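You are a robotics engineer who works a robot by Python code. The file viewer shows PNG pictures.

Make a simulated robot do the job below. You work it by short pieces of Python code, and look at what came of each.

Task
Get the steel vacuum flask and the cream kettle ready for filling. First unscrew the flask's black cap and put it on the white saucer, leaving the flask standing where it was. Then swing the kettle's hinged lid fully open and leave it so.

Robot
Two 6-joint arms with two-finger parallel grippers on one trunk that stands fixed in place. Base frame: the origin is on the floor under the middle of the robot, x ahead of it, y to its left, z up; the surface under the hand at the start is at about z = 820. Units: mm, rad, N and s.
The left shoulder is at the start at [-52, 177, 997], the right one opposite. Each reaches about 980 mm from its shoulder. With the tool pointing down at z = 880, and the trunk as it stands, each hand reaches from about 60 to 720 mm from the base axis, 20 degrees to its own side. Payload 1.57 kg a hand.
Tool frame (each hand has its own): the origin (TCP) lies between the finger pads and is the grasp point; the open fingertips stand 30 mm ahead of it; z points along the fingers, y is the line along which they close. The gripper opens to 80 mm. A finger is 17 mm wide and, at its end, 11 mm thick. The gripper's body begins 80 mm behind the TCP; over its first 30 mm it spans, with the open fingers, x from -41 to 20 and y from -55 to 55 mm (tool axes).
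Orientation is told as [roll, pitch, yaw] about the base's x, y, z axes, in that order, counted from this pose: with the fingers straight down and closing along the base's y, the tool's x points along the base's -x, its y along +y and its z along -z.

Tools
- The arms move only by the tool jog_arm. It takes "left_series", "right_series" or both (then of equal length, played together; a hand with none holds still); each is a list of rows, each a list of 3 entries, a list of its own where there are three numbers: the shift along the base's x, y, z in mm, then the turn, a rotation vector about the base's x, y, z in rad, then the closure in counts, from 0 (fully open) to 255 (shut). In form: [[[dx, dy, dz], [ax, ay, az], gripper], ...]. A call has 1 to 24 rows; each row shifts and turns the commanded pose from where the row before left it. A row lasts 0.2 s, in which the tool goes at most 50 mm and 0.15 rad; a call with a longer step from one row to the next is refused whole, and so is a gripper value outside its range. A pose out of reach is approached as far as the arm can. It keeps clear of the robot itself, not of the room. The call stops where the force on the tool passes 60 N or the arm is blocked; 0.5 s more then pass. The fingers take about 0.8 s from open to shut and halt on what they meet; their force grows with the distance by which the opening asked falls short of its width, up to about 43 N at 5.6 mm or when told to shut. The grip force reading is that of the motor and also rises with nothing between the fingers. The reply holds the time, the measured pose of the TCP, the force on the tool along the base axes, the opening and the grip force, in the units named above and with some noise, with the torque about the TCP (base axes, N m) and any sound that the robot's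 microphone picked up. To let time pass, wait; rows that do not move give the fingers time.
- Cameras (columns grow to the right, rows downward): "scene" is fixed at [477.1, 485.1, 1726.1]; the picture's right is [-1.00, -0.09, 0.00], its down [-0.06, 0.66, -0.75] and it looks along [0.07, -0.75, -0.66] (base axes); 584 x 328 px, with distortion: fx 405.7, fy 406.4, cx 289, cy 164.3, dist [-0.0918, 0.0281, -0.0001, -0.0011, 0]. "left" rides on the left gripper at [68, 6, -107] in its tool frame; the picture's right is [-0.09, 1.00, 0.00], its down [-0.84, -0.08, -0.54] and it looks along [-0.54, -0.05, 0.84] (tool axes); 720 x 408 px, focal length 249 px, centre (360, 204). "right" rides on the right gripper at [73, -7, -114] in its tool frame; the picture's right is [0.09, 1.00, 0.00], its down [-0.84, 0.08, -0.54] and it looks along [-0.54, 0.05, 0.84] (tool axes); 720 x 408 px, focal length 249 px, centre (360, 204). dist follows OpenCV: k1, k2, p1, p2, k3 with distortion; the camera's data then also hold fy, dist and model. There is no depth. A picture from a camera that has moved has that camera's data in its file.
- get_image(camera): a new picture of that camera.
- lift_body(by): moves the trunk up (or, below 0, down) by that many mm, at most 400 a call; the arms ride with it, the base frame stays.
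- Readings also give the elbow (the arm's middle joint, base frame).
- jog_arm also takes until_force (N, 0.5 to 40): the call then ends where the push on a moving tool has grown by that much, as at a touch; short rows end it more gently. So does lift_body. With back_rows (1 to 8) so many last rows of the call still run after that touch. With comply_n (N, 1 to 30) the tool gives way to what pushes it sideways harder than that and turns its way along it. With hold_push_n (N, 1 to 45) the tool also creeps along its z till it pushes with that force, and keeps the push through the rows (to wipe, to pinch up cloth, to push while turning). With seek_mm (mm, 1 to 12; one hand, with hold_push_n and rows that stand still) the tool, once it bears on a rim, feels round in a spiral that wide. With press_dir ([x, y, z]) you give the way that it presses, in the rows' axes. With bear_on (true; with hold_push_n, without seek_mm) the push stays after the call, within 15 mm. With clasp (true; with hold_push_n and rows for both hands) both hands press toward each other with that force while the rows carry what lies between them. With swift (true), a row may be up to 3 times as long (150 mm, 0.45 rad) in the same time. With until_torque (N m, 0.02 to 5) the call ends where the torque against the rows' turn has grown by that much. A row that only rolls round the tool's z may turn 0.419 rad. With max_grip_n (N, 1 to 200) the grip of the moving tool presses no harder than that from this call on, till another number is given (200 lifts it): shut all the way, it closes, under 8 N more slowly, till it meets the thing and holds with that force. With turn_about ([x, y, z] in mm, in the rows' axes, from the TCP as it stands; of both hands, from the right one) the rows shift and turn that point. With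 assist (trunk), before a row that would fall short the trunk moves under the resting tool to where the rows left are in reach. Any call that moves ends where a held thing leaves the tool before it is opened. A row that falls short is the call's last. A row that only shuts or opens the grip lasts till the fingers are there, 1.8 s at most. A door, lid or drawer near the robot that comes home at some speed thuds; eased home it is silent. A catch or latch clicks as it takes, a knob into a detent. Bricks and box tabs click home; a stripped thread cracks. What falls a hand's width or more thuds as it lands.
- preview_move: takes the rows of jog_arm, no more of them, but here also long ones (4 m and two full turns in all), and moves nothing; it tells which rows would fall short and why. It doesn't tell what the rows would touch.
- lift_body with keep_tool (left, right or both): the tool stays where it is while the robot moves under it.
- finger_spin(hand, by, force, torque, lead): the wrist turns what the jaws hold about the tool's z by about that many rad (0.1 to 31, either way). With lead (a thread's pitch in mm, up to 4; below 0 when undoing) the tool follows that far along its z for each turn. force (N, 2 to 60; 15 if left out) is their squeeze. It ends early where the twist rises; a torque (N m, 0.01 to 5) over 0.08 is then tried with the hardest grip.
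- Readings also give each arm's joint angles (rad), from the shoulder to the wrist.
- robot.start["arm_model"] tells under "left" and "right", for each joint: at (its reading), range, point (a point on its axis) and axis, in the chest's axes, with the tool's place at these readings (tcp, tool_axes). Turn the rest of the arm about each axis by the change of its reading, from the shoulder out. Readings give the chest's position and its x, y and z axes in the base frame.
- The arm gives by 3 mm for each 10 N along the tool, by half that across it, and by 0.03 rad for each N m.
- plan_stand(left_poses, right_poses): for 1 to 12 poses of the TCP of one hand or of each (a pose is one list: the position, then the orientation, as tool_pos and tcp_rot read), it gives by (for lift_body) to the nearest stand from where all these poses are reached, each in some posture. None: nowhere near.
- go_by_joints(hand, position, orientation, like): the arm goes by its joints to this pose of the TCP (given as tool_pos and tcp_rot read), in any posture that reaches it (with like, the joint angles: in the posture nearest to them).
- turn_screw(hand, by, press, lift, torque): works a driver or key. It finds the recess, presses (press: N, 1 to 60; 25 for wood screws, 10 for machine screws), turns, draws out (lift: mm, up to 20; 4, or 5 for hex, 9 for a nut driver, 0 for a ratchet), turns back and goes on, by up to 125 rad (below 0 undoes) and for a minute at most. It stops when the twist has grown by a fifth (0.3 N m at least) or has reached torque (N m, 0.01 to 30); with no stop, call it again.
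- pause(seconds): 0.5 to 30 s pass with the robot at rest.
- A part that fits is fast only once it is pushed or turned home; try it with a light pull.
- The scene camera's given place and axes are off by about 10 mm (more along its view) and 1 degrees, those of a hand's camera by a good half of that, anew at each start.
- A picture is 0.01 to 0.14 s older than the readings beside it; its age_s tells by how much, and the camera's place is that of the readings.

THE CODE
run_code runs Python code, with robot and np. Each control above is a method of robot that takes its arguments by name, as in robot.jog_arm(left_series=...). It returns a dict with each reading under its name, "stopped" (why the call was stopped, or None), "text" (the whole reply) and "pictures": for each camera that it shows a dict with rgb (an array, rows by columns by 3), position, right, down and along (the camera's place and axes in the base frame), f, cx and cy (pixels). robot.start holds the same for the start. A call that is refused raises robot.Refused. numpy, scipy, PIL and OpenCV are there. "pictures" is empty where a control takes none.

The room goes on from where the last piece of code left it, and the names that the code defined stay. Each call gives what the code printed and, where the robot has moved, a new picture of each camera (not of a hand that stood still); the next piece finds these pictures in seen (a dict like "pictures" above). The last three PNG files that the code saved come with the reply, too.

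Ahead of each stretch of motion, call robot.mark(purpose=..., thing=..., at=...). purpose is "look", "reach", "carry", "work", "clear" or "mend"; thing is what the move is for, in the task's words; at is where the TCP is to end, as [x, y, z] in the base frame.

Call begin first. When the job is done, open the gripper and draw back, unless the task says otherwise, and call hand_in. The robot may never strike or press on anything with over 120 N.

Request:
begin()

```text
The code runs in /workdir/runs/start0.
clock: 0.0
left_tool_pos: [282.2, 49.7, 1347.5]
left_tcp_rot: [-0.001, 0.0, -0.002]
left_ft_force: [0.5, -0.6, -1.0]
left_moment: [0.03, 0.0, 0.01]
left_finger_gap: 79.9
left_gripper_force: 0.2
left_joint angles: [-0.466, 0.038, 0.0, 0.565, -0.063, 1.447, 0.471]
left_elbow: [5.8, 169.3, 1335.5]
right_tool_pos: [403.0, -249.7, 1271.2]
right_tcp_rot: [-0.001, 0.0, 0.0]
right_ft_force: [-0.2, 0.2, 0.1]
right_moment: [0.0, -0.01, 0.02]
right_finger_gap: 80.1
right_gripper_force: 0.0
right_joint angles: [0.188, 0.161, 0.0, 0.836, 0.026, 1.435, -0.19]
right_elbow: [50.9, -187.9, 1327.9]
trunk travel left (down, up): [-280.0, 48.0]
chest position: [-81.7, 0.9, 1001.9]
chest axes: [[0.9905, 0.0, -0.1377], [0.0, 1.0, 0.0], [0.1377, 0.0, 0.9905]]
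at 0 s; pictures: scene, right, left
```

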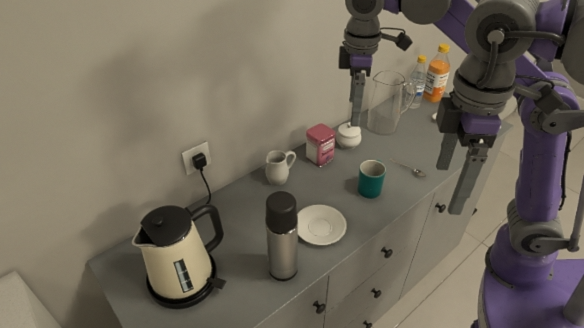

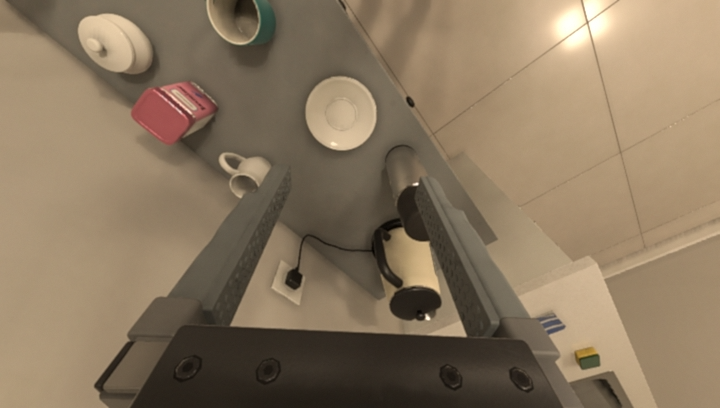

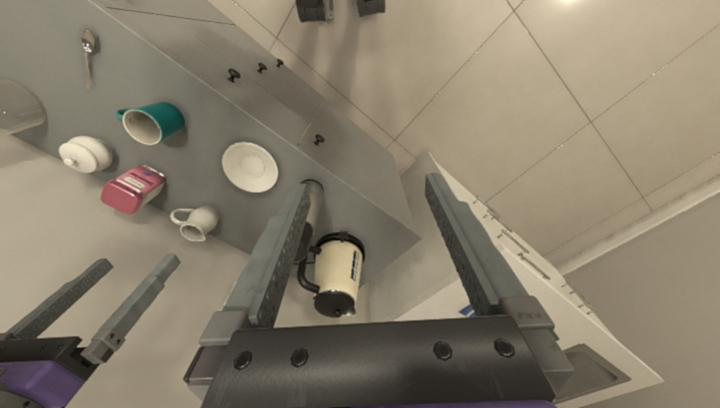

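```python
import cv2, json
from PIL import Image
s=robot.start
print(s.keys())
for k,p in s['pictures'].items():
    print(k,{a:(b if a!='rgb' else b.shape) for a,b in p.items()})
print(json.dumps(s['arm_model'],default=lambda x:np.asarray(x).tolist()))
def crop(p,box,sc,name):
    im=Image.fromarray(p['rgb']).crop(box); im=im.resize((int(im.width*sc),int(im.height*sc)),Image.BICUBIC); im.save(name)
P=s['pictures']
crop(P['scene'],(110,160,370,328),5,'a.png')
crop(P['right'],(280,60,500,340),4,'b.png')
crop(P['left'],(200,120,420,340),5,'c.png')
```

```text
dict_keys(['stopped', 'text', 'clock', 'left_tool_pos', 'left_tcp_rot', 'left_ft_force', 'left_moment', 'left_finger_gap', 'left_gripper_force', 'left_joint angles', 'left_elbow', 'right_tool_pos', 'right_tcp_rot', 'right_ft_force', 'right_moment', 'right_finger_gap', 'right_gripper_force', 'right_joint angles', 'right_elbow', 'trunk travel left (down, up)', 'chest position', 'chest axes', 'pictures', 'arm_model'])
scene {'position': array([ 477.1,  485.1, 1726.1]), 'right': array([-0.9961, -0.0882,  0.    ]), 'down': array([-0.0581,  0.6566, -0.752 ]), 'along': array([ 0.0663, -0.7491, -0.6591]), 'f': 405.7, 'cx': 289.0, 'cy': 164.3, 'fy': 406.4, 'dist': array([-0.0918,  0.0281, -0.0001, -0.0011,  0.    ]), 'model': 'radial', 'age_s': 0.044, 'rgb': (328, 584, 3)}
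right {'position': array([ 327.8, -257.3, 1385.3]), 'right': array([-0.0923,  0.9958, -0.0014]), 'down': array([0.8366, 0.0783, 0.5423]), 'along': array([ 0.5401,  0.0488, -0.8402]), 'f': 249.3, 'cx': 360.0, 'cy': 204.0, 'age_s': 0.045, 'rgb': (408, 720, 3)}
left {'position': array([ 214.4,   55.1, 1452.7]), 'right': array([9.220e-02, 9.957e-01, 1.000e-04]), 'down': array([ 0.837 , -0.0775,  0.5418]), 'along': array([ 0.5395, -0.0498, -0.8405]), 'f': 249.3, 'cx': 360.0, 'cy': 204.0, 'age_s': 0.03, 'rgb': (408, 720, 3)}
{"left": {"at": [-0.4667, 0.03857, 0.0, 0.56566, -0.06248, 1.44758, 0.47054], "range": [[-2.25147, 2.25147], [-0.90757, 1.46608], [0.0, 0.0], [0.48869, 2.9147], [-2.86234, 2.86234], [-2.00713, 2.00713], [-3.00197, 3.00197]], "point": [[30.0, 176.6, -161.9], [30.0, 176.6, 0.0], [33.5, 174.8, 102.9], [41.8, 170.6, 342.9], [193.5, 94.2, 610.4], [282.8, 49.2, 610.4], [291.7, 49.2, 546.0]], "axis": [[0.0, 0.0, 1.0], [0.0, 0.0, 0.0], [0.0, 0.0, 0.0], [0.0, 0.0, 0.0], [-0.8931, 0.4499, 0.0], [0.449, 0.8913, 0.0625], [-0.1377, 0.0, 0.9905]], "slides": [false, false, false, false, false, false, false], "tcp": [313.1, 49.2, 392.5], "tool_axes": [[-0.9905, 0.0, -0.1377], [0.0, 1.0, 0.0], [0.1377, 0.0, -0.9905]]}, "right": {"at": [0.1885, 0.16109, 0.0, 0.83584, 0.02601, 1.43466, -0.19024], "range": [[-2.25147, 2.25147], [-0.90757, 1.46608], [0.0, 0.0], [0.48869, 2.9147], [-2.86234, 2.86234], [-2.00713, 2.00713], [-3.00197, 3.00197]], "point": [[30.0, -176.6, -161.9], [30.0, -176.6, 0.0], [46.2, -179.7, 101.6], [84.1, -186.9, 338.8], [314.9, -230.9, 551.2], [413.1, -249.7, 551.2], [422.1, -249.7, 486.8]], "axis": [[0.0, 0.0, -1.0], [0.0, 0.0, 0.0], [0.0, 0.0, 0.0], [0.0, 0.0, 0.0], [0.9823, -0.1875, 0.0], [0.1874, 0.9819, 0.026], [0.1381, -0.0001, -0.9904]], "slides":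 [false, false, false, false, false, false, false], "tcp": [443.5, -249.7, 333.3], "tool_axes": [[-0.9904, 0.0, -0.1381], [0.0001, 1.0, -0.0001], [0.1381, -0.0001, -0.9904]]}}
at 0 s; pictures: a.png, b.png, c.png
```

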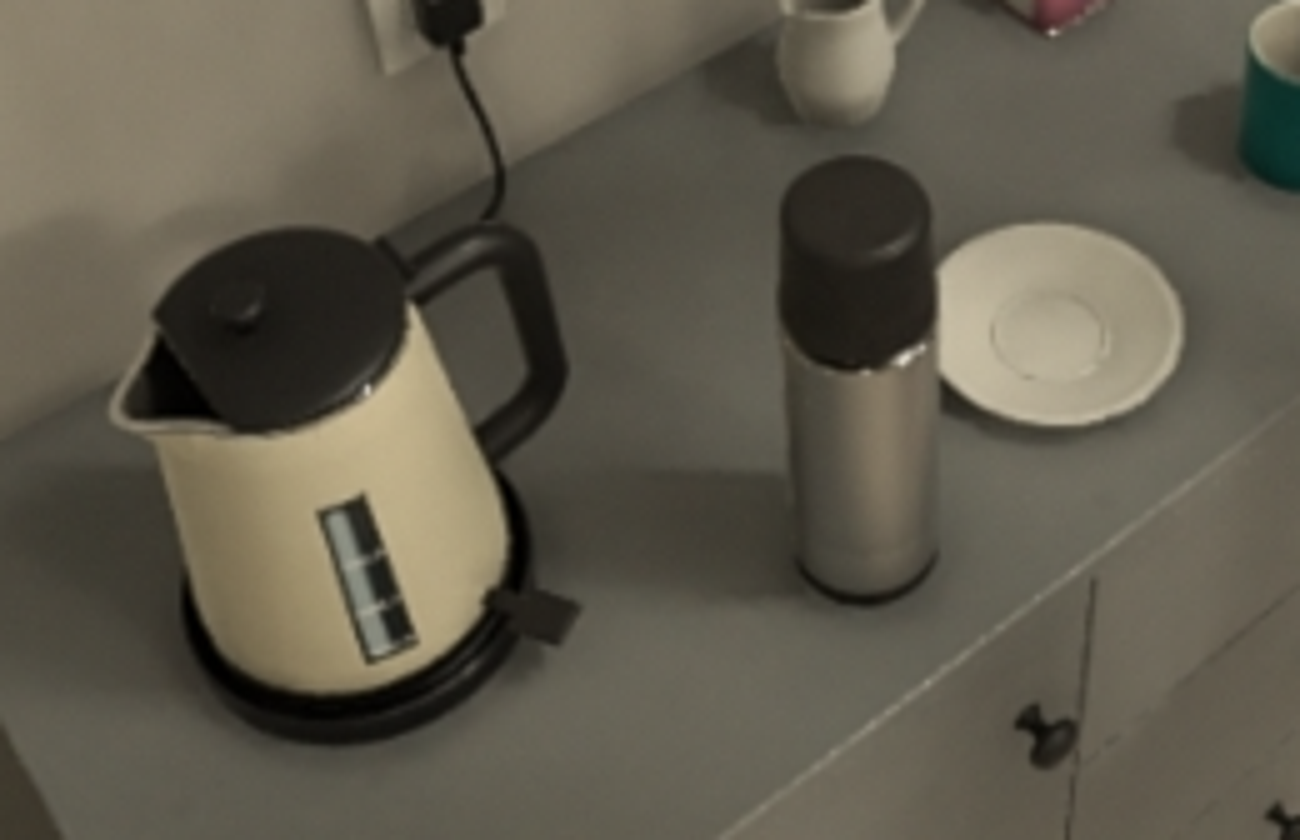

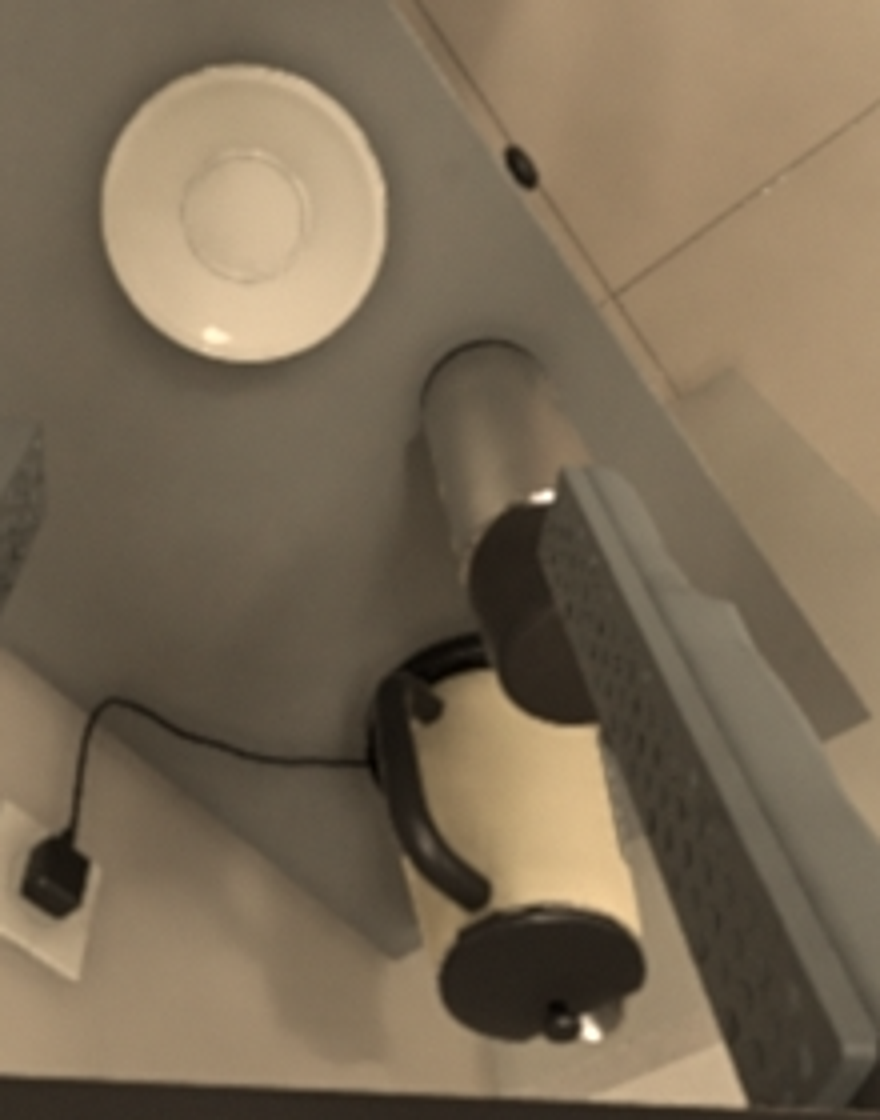

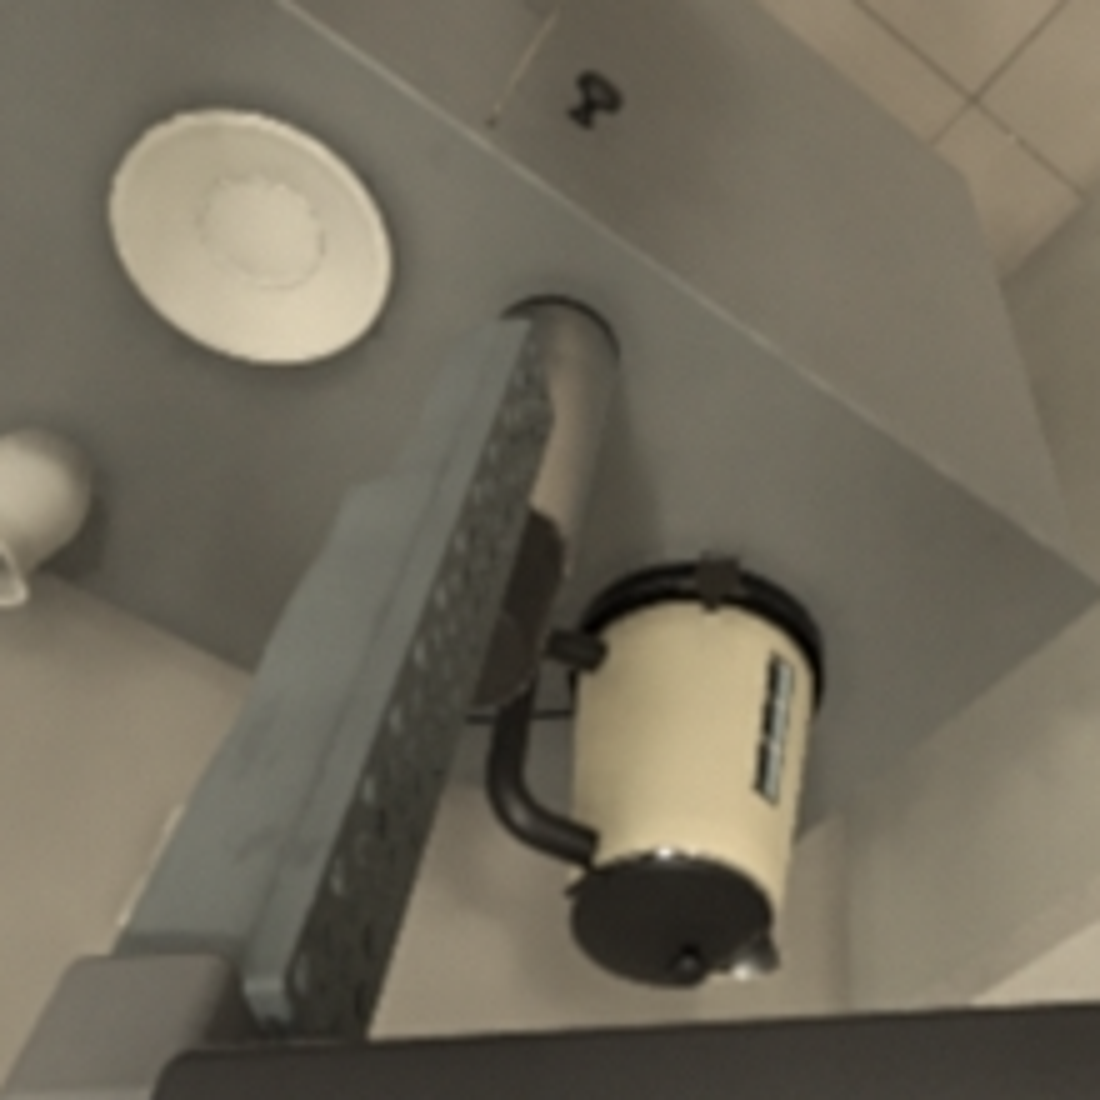

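```python
from scipy.spatial.transform import Rotation as Rot
def ray(p,u,v):
    if 'dist' in p:
        K=np.array([[p['f'],0,p['cx']],[0,p['fy'],p['cy']],[0,0,1]])
        x,y=cv2.undistortPoints(np.array([[[u,v]]],float),K,np.array(p['dist']))[0,0]
    else: x,y=(u-p['cx'])/p['f'],(v-p['cy'])/p['f']
    d=x*p['right']+y*p['down']+p['along']; return np.array(p['position']),d/np.linalg.norm(d)
def proj(p,X):
    X=np.atleast_2d(X)-p['position']; z=X@p['along']; x=X@p['right']/z; y=X@p['down']/z
    if 'dist' in p:
        k1,k2,p1,p2,k3=p['dist']; r2=x*x+y*y; c=1+k1*r2+k2*r2*r2+k3*r2**3
        x,y=x*c+2*p1*x*y+p2*(r2+2*x*x),y*c+p1*(r2+2*y*y)+2*p2*x*y
    return np.c_[p['cx']+p['f']*x,p['cy']+p.get('fy',p['f'])*y]
def onz(p,u,v,z):
    o,d=ray(p,u,v); return o+d*(z-o[2])/d[2]
def tri(obs):
    A=np.zeros((3,3));b=np.zeros(3);R=[ray(*o) for o in obs]
    for o,d in R:
        M=np.eye(3)-np.outer(d,d);A+=M;b+=M@o
    X=np.linalg.solve(A,b)
    return X.round(1),[round(float(np.linalg.norm(np.cross(X-o,d))),1) for o,d in R]
S0,R0,L0=P['scene'],P['right'],P['left']
sa=lambda x,y:(S0,110+x/5,160+y/5)
rb=lambda x,y:(R0,280+x/4,60+y/4)
lc=lambda x,y:(L0,200+x/5,120+y/5)
print('saucer well',tri([sa(1049,337),rb(245,215),lc(263,232)]))
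print('saucer rim',tri([sa(1052,323),rb(244,213),lc(251,237)]))
print('knob',tri([sa(236,303),rb(561,1023),lc(687,966)]))
print('cap top',tri([sa(853,208),rb(565,665)]))
print('doorknob',tri([sa(1053,742),rb(521,166),lc(598,92)]))
print('hinge',tri([sa(395,258),lc(578,885)]))
print('spout',tri([sa(115,412),lc(775,965)]))
for z in (820,): 
    print('flask base',onz(*sa(867,551),z),onz(*rb(487,400),z),onz(*lc(555,355),z))
    print('edges',onz(*sa(720,838),z),onz(*sa(1295,405),z),onz(*lc(280,0),z),onz(*lc(1098,590),z), onz(*rb(868,717),z),onz(*rb(400,958),z),onz(*rb(0,650),z))
```

```text
saucer well (array([ 463.2, -278.1,  816.7]), [8.1, 9.2, 14.1])
saucer rim (array([ 460.8, -278.9,  828.1]), [6.9, 8.7, 13.5])
knob (array([ 822.4,  -70.3, 1048. ]), [4.2, 7.9, 8.4])
cap top (array([ 555.5, -137.1, 1071.7]), [5.9, 5.9])
doorknob (array([ 447.3, -104. ,  672.9]), [7.9, 7.6, 11.5])
hinge (array([ 758.6, -112.4, 1037.9]), [1.2, 1.2])
spout (array([ 860.8,  -21.3, 1024.4]), [3.8, 3.8])
flask base [ 545.69558687 -124.0994497   820.        ] [ 555.44696623 -135.47403599  820.        ] [ 562.3173072  -120.75064862  820.        ]
edges [598.72263631  40.88931348 820.        ] [ 315.90674976 -239.93890171  820.        ] [ 349.84266059 -216.422441    820.        ] [772.08351623 201.74132098 820.        ] [777.25681606 191.73710798 820.        ] [1090.24146294 -115.49308866  820.        ] [ 774.52130764 -444.62865968  820.        ]
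at 0 s; pictures: none, as the robot has not moved
```

```python
def avg(cam,n=6):
    ps=[robot.get_image(camera=cam)['pictures'][cam] for _ in range(n)]
    p=dict(ps[-1]); p['rgb']=np.mean([q['rgb'].astype(float) for q in ps],0).round().astype(np.uint8)
    for k in ('position','right','down','along'): p[k]=np.mean([q[k] for q in ps],0)
    return p
r=robot.get_image(camera='right'); print(r['text'])
S0,R0,L0=avg('scene'),avg('right'),avg('left')
RD=np.diag([-1.,1,-1])
def Rtool(rpy): return Rot.from_euler('xyz',rpy).as_matrix()@RD
def rpy_of(R): return Rot.from_matrix(R@RD).as_euler('xyz')
from PIL import ImageDraw
def show(p,box,sc,name,pts=None,gam=1.0,grid=0):
    a=(255*(p['rgb']/255.)**gam).astype(np.uint8)
    im=Image.fromarray(a).crop(box); im=im.resize((int(im.width*sc),int(im.height*sc)),Image.BICUBIC)
    d=ImageDraw.Draw(im)
    if pts is not None:
        for u,v in proj(p,pts):
            x,y=(u-box[0])*sc,(v-box[1])*sc; d.ellipse([x-1.5,y-1.5,x+1.5,y+1.5],fill=(255,0,0))
    im.save(name)
tips=np.array([[x,y,z] for x in(-8.5,8.5) for y in(-40,40) for z in(30,20,10,0,-10,-20,-30)]+[[8.5,51,30],[8.5,-51,30]])
for h,p in(('right',R0),('left',L0)):
    X=np.array(s[h+'_tool_pos'])+tips@Rtool(s[h+'_tcp_rot']).T
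    show(p,(220,145,500,305),5,h+'.png',X,0.7)
def Raim(az,pitch,flip=False):
    # tool z at azimuth az, pitched down by pitch (deg); camera side below/back unless flip
    R=(Rot.from_euler('z',az,degrees=True)*Rot.from_euler('y',-(90-pitch),degrees=True)).as_matrix()@RD
    return R@np.diag([-1,-1,1]) if flip else R
for pitch in (90,75,60,45,30):
    R=Raim(42,pitch); pos=np.array([822,-68,1048])-22*R[:,2]
    try: print(pitch,robot.plan_stand(right_poses=[list(pos)+list(rpy_of(R))])['text'])
    except Exception as e: print(e)
```

```text
taken
90 by: None
75 by: None
60 by: None
45 by: None
30 by: None
at 0 s; pictures: scene, right.png, left.png
```

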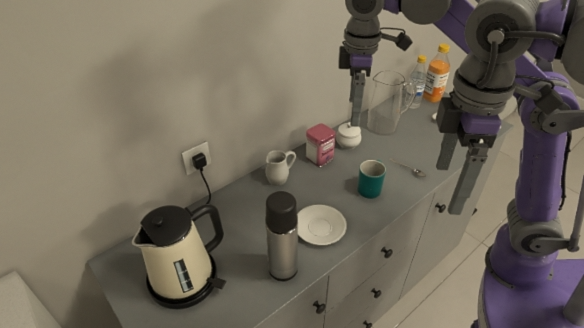

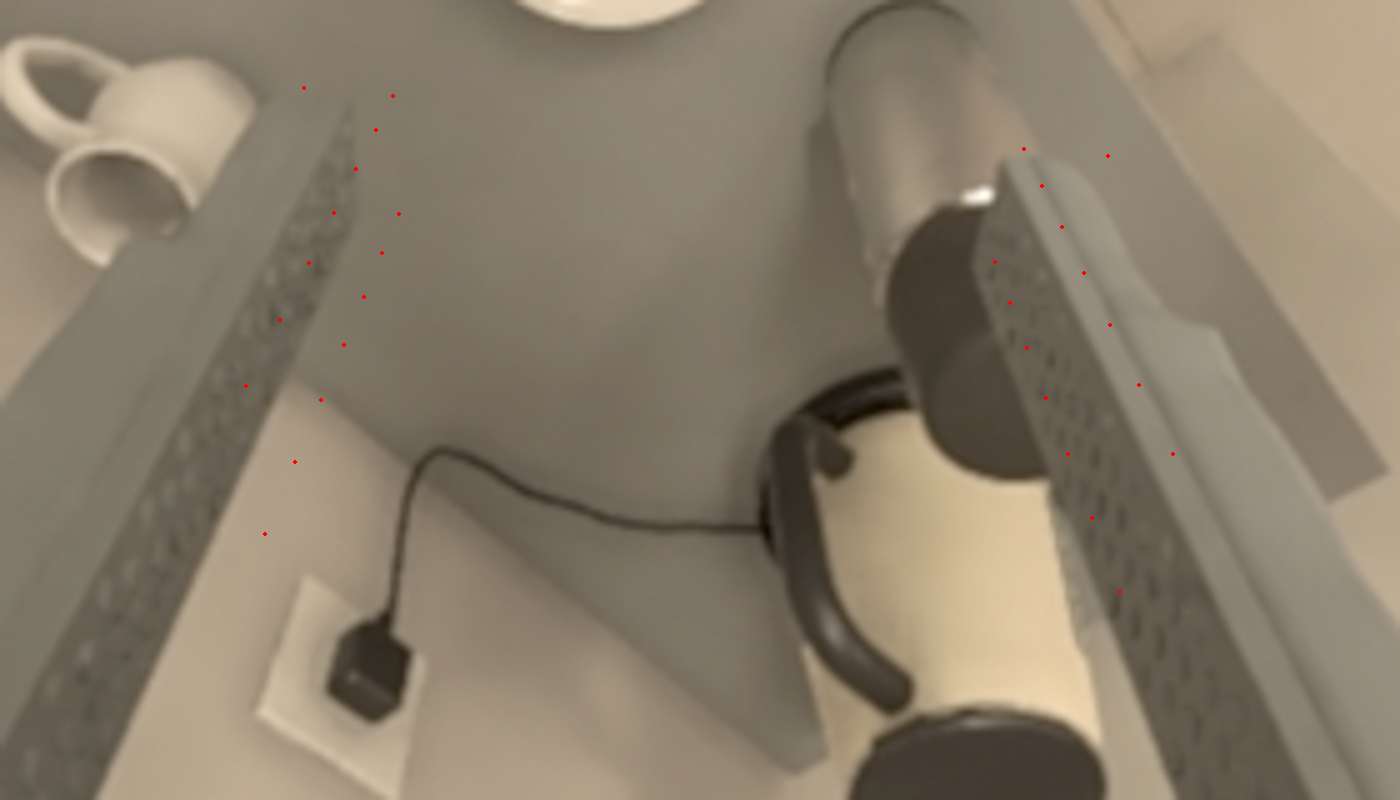

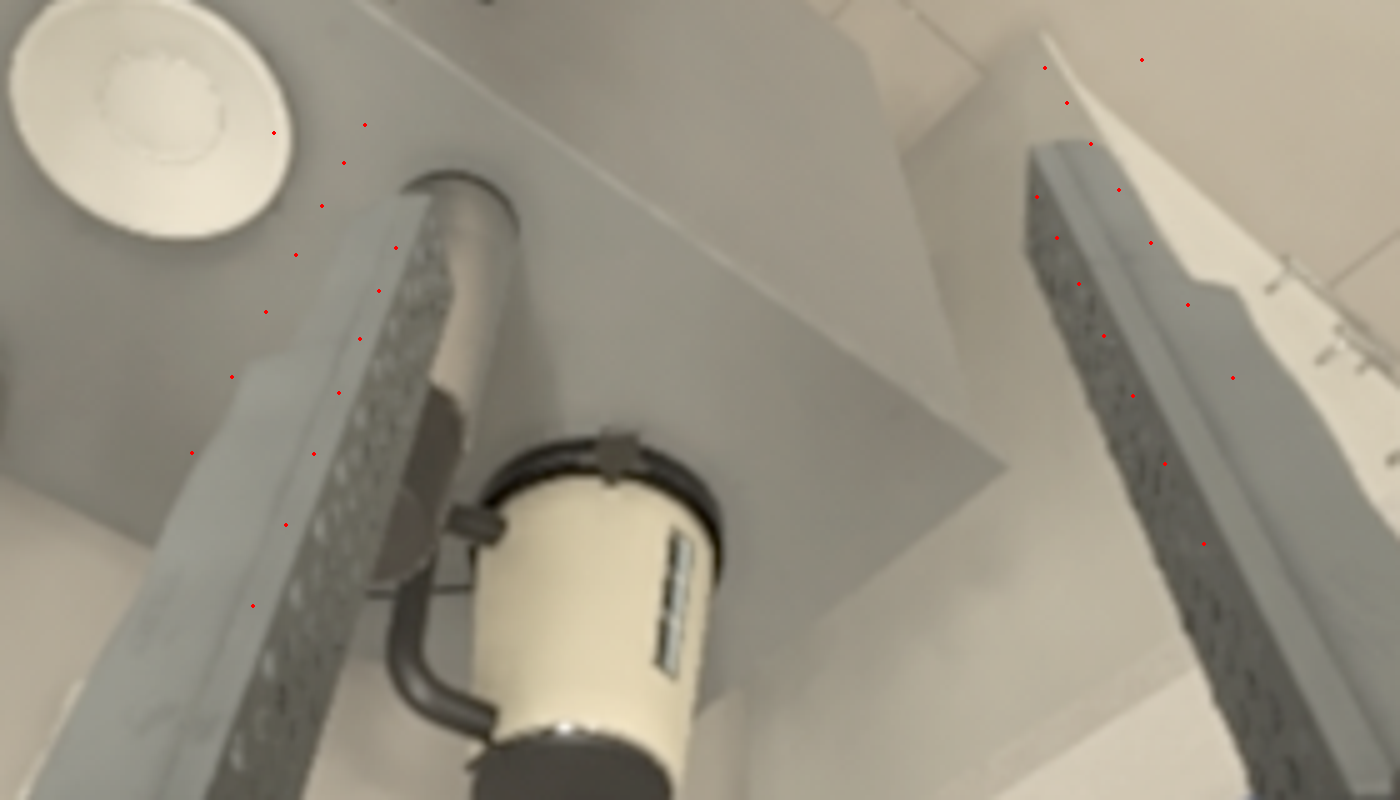

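```python
for hand in ('right','left'):
  for az in (-48,-20,0,20,42):
    out=[]
    for pitch in (60,45,30,20,10,0):
        R=Raim(az,pitch); pos=np.array([822,-68,1048])-22*R[:,2]
        out.append((pitch,robot.plan_stand(**{hand+'_poses':[list(pos)+list(rpy_of(R))]})['text']))
    print(hand,az,out)
show(R0,(80,140,580,408),3,'right.png',None,0.6)
show(L0,(170,140,580,408),3.5,'left.png',None,0.6)
show(S0,(250,0,584,230),4.5,'s.png',None,0.7)
```

```text
solution.py:74: UserWarning: Gimbal lock detected. Setting third angle to zero since it is not possible to uniquely determine all angles.
right -48 [(60, 'by: None'), (45, 'by: None'), (30, 'by: None'), (20, 'by: None'), (10, 'by: None'), (0, 'by: None')]
right -20 [(60, 'by: None'), (45, 'by: None'), (30, 'by: None'), (20, 'by: 0.0'), (10, 'by: 0.0'), (0, 'by: 0.0')]
right 0 [(60, 'by: None'), (45, 'by: None'), (30, 'by: 0.0'), (20, 'by: 0.0'), (10, 'by: 0.0'), (0, 'by: 0.0')]
right 20 [(60, 'by: None'), (45, 'by: None'), (30, 'by: 0.0'), (20, 'by: 0.0'), (10, 'by: 0.0'), (0, 'by: 0.0')]
right 42 [(60, 'by: None'), (45, 'by: None'), (30, 'by: None'), (20, 'by: 0.0'), (10, 'by: 0.0'), (0, 'by: 0.0')]
left -48 [(60, 'by: None'), (45, 'by: None'), (30, 'by: None'), (20, 'by: None'), (10, 'by: None'), (0, 'by: 0.0')]
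left -20 [(60, 'by: None'), (45, 'by: None'), (30, 'by: 0.0'), (20, 'by: 0.0'), (10, 'by: 0.0'), (0, 'by: 0.0')]
left 0 [(60, 'by: None'), (45, 'by: None'), (30, 'by: None'), (20, 'by: 0.0'), (10, 'by: 0.0'), (0, 'by: 0.0')]
left 20 [(60, 'by: None'), (45, 'by: None'), (30, 'by: None'), (20, 'by: None'), (10, 'by: None'), (0, 'by: None')]
left 42 [(60, 'by: None'), (45, 'by: None'), (30, 'by: None'), (20, 'by: None'), (10, 'by: None'), (0, 'by: None')]
at 0 s; pictures: scene, right.png, left.png, s.png
```

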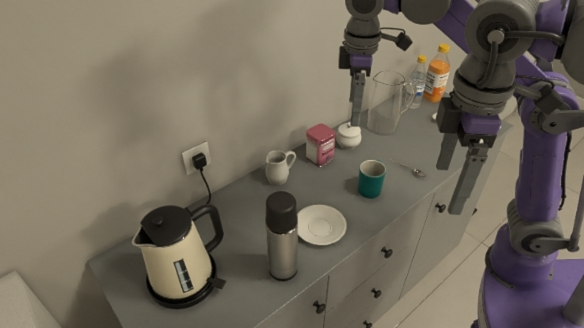

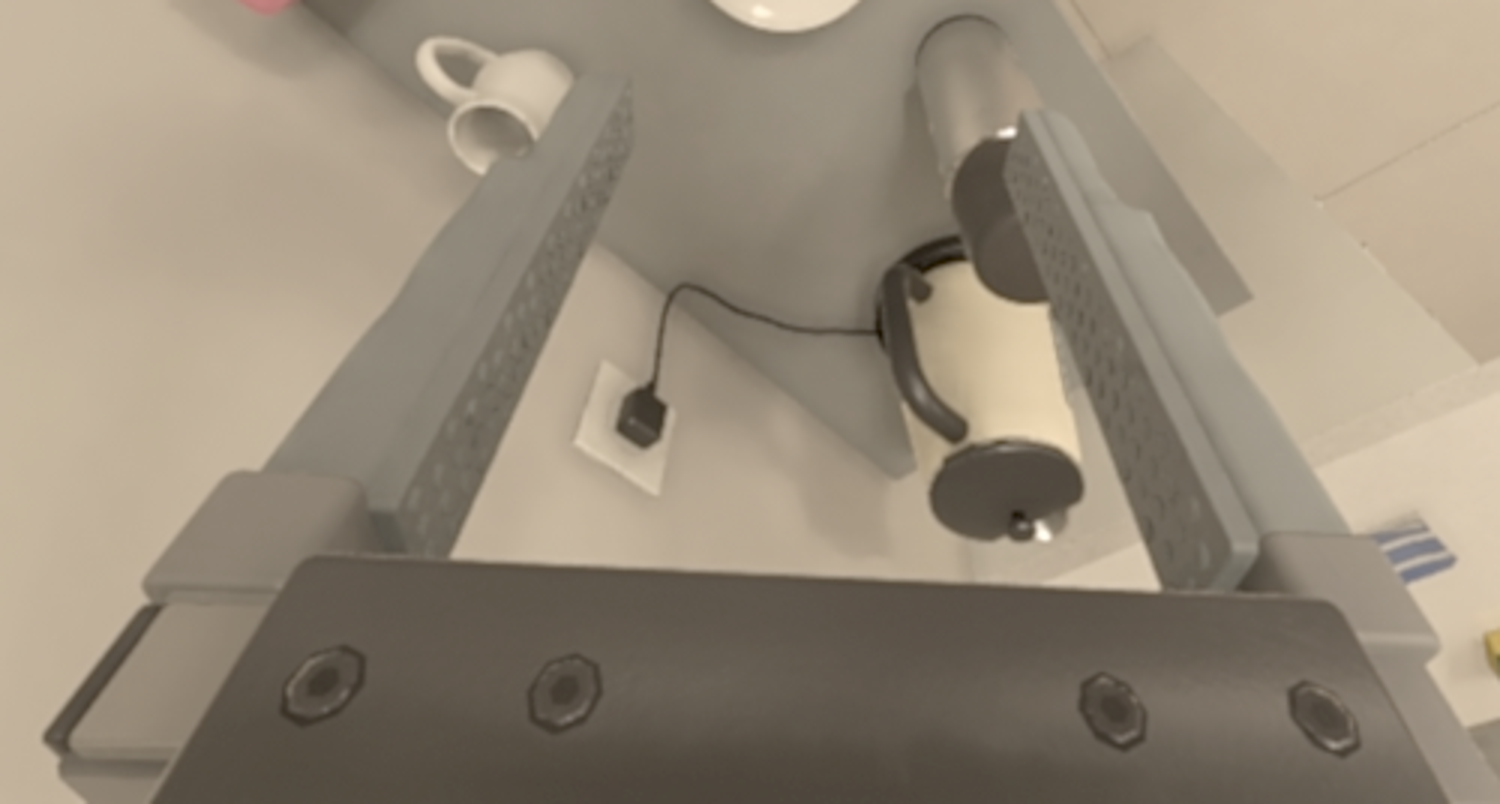

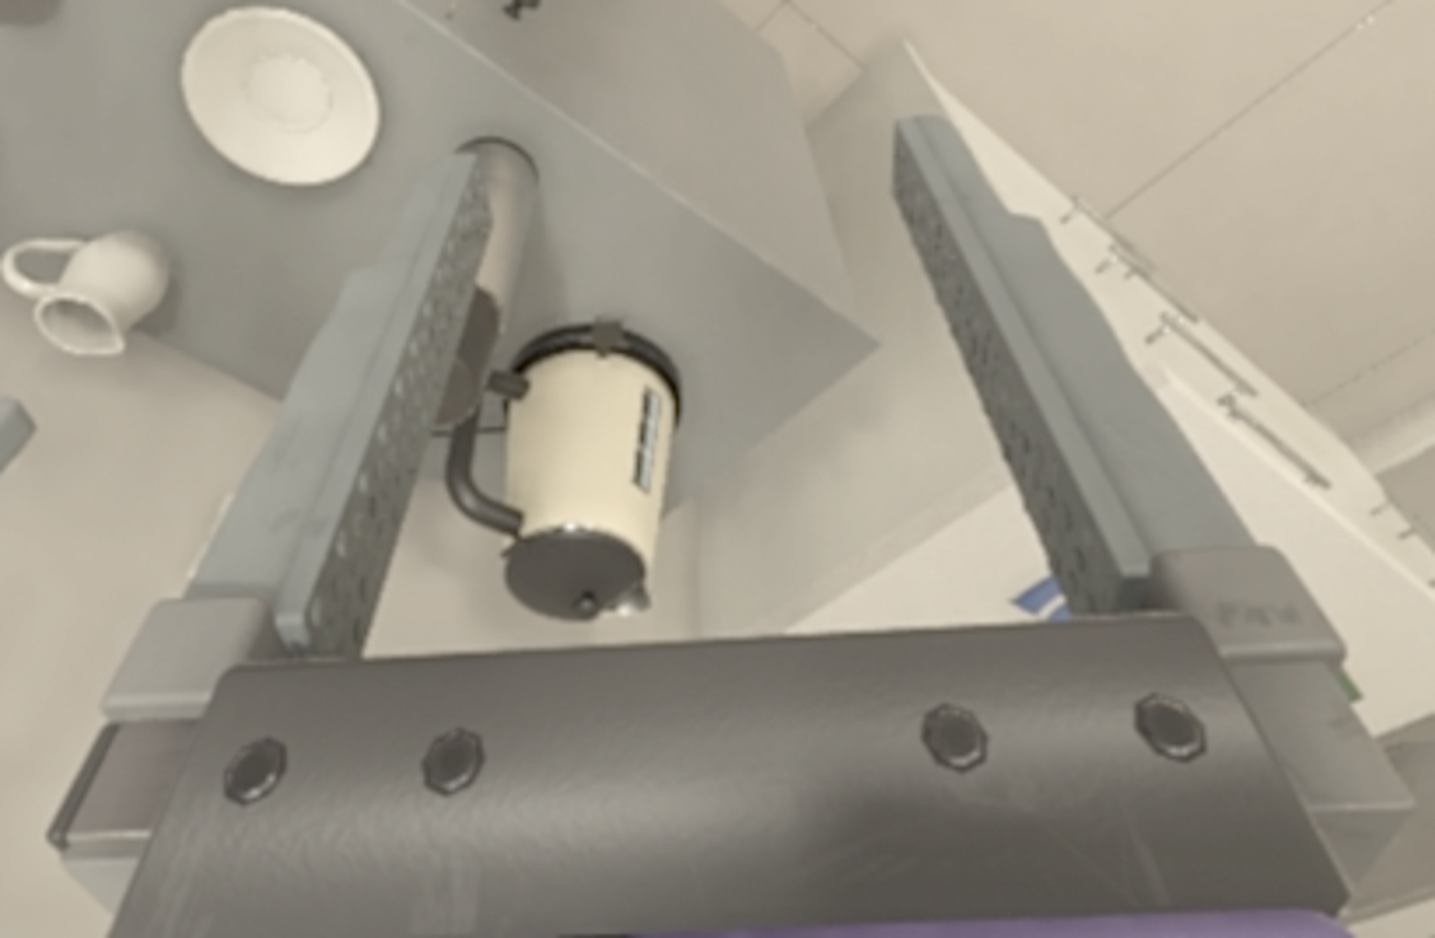

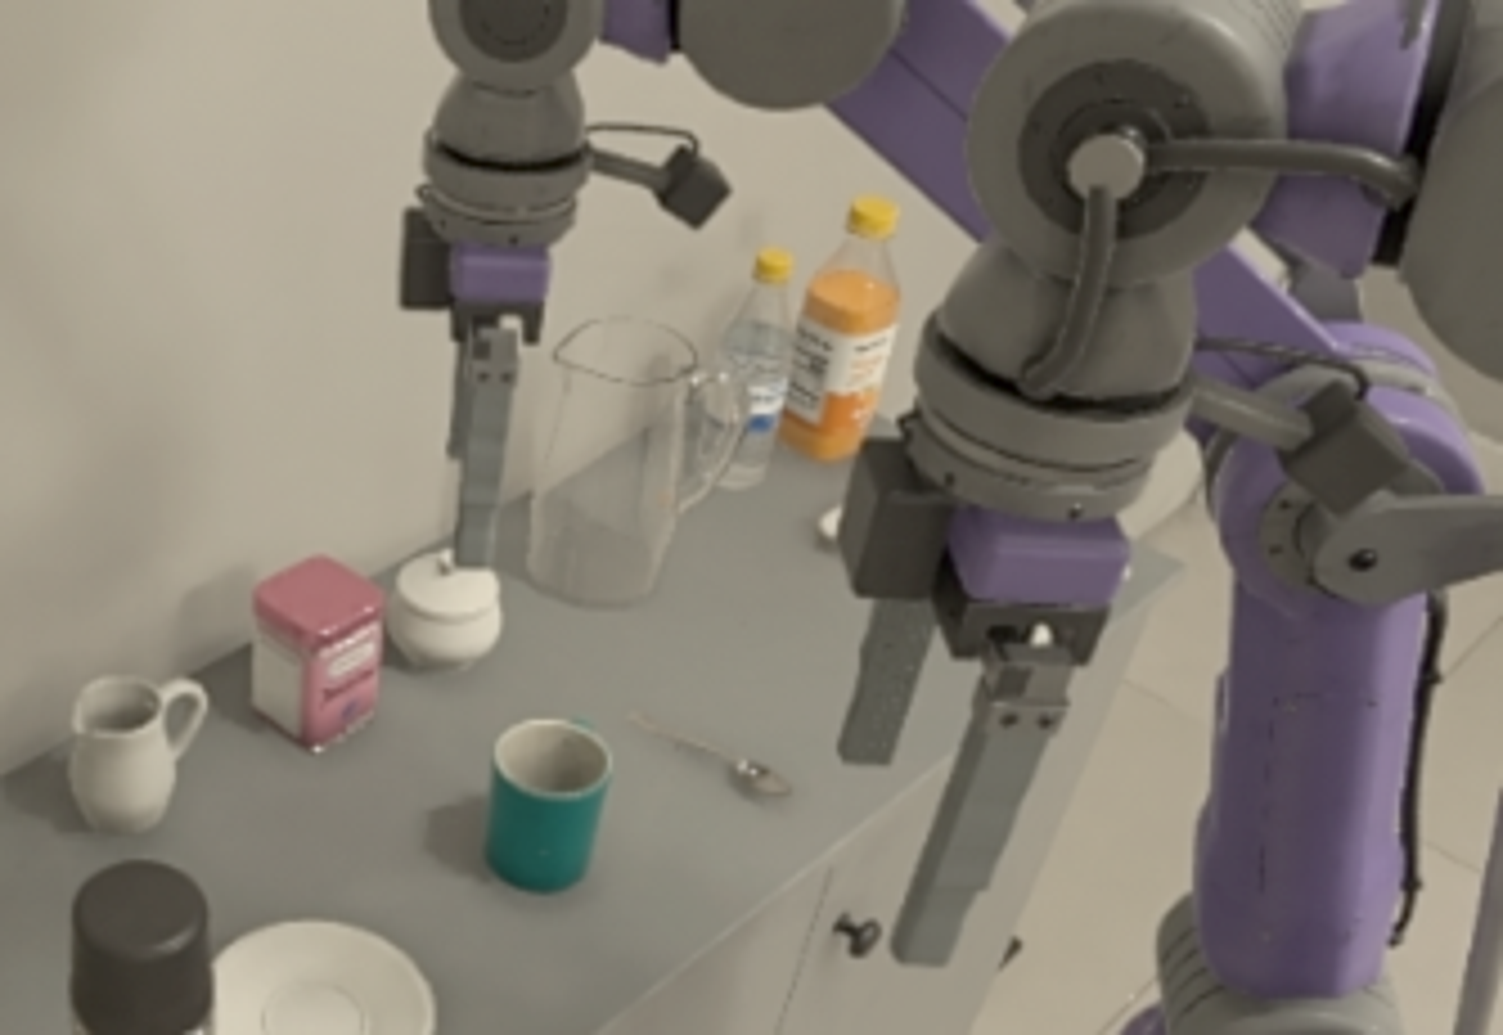

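```python
show(R0,(60,0,440,200),4,'right.png',None,0.7)
show(L0,(0,20,340,370),4,'left.png',None,0.7)
show(S0,(70,125,420,328),4.5,'s.png',None,0.6)
```

```text
at 0 s; pictures: right.png, left.png, s.png
```

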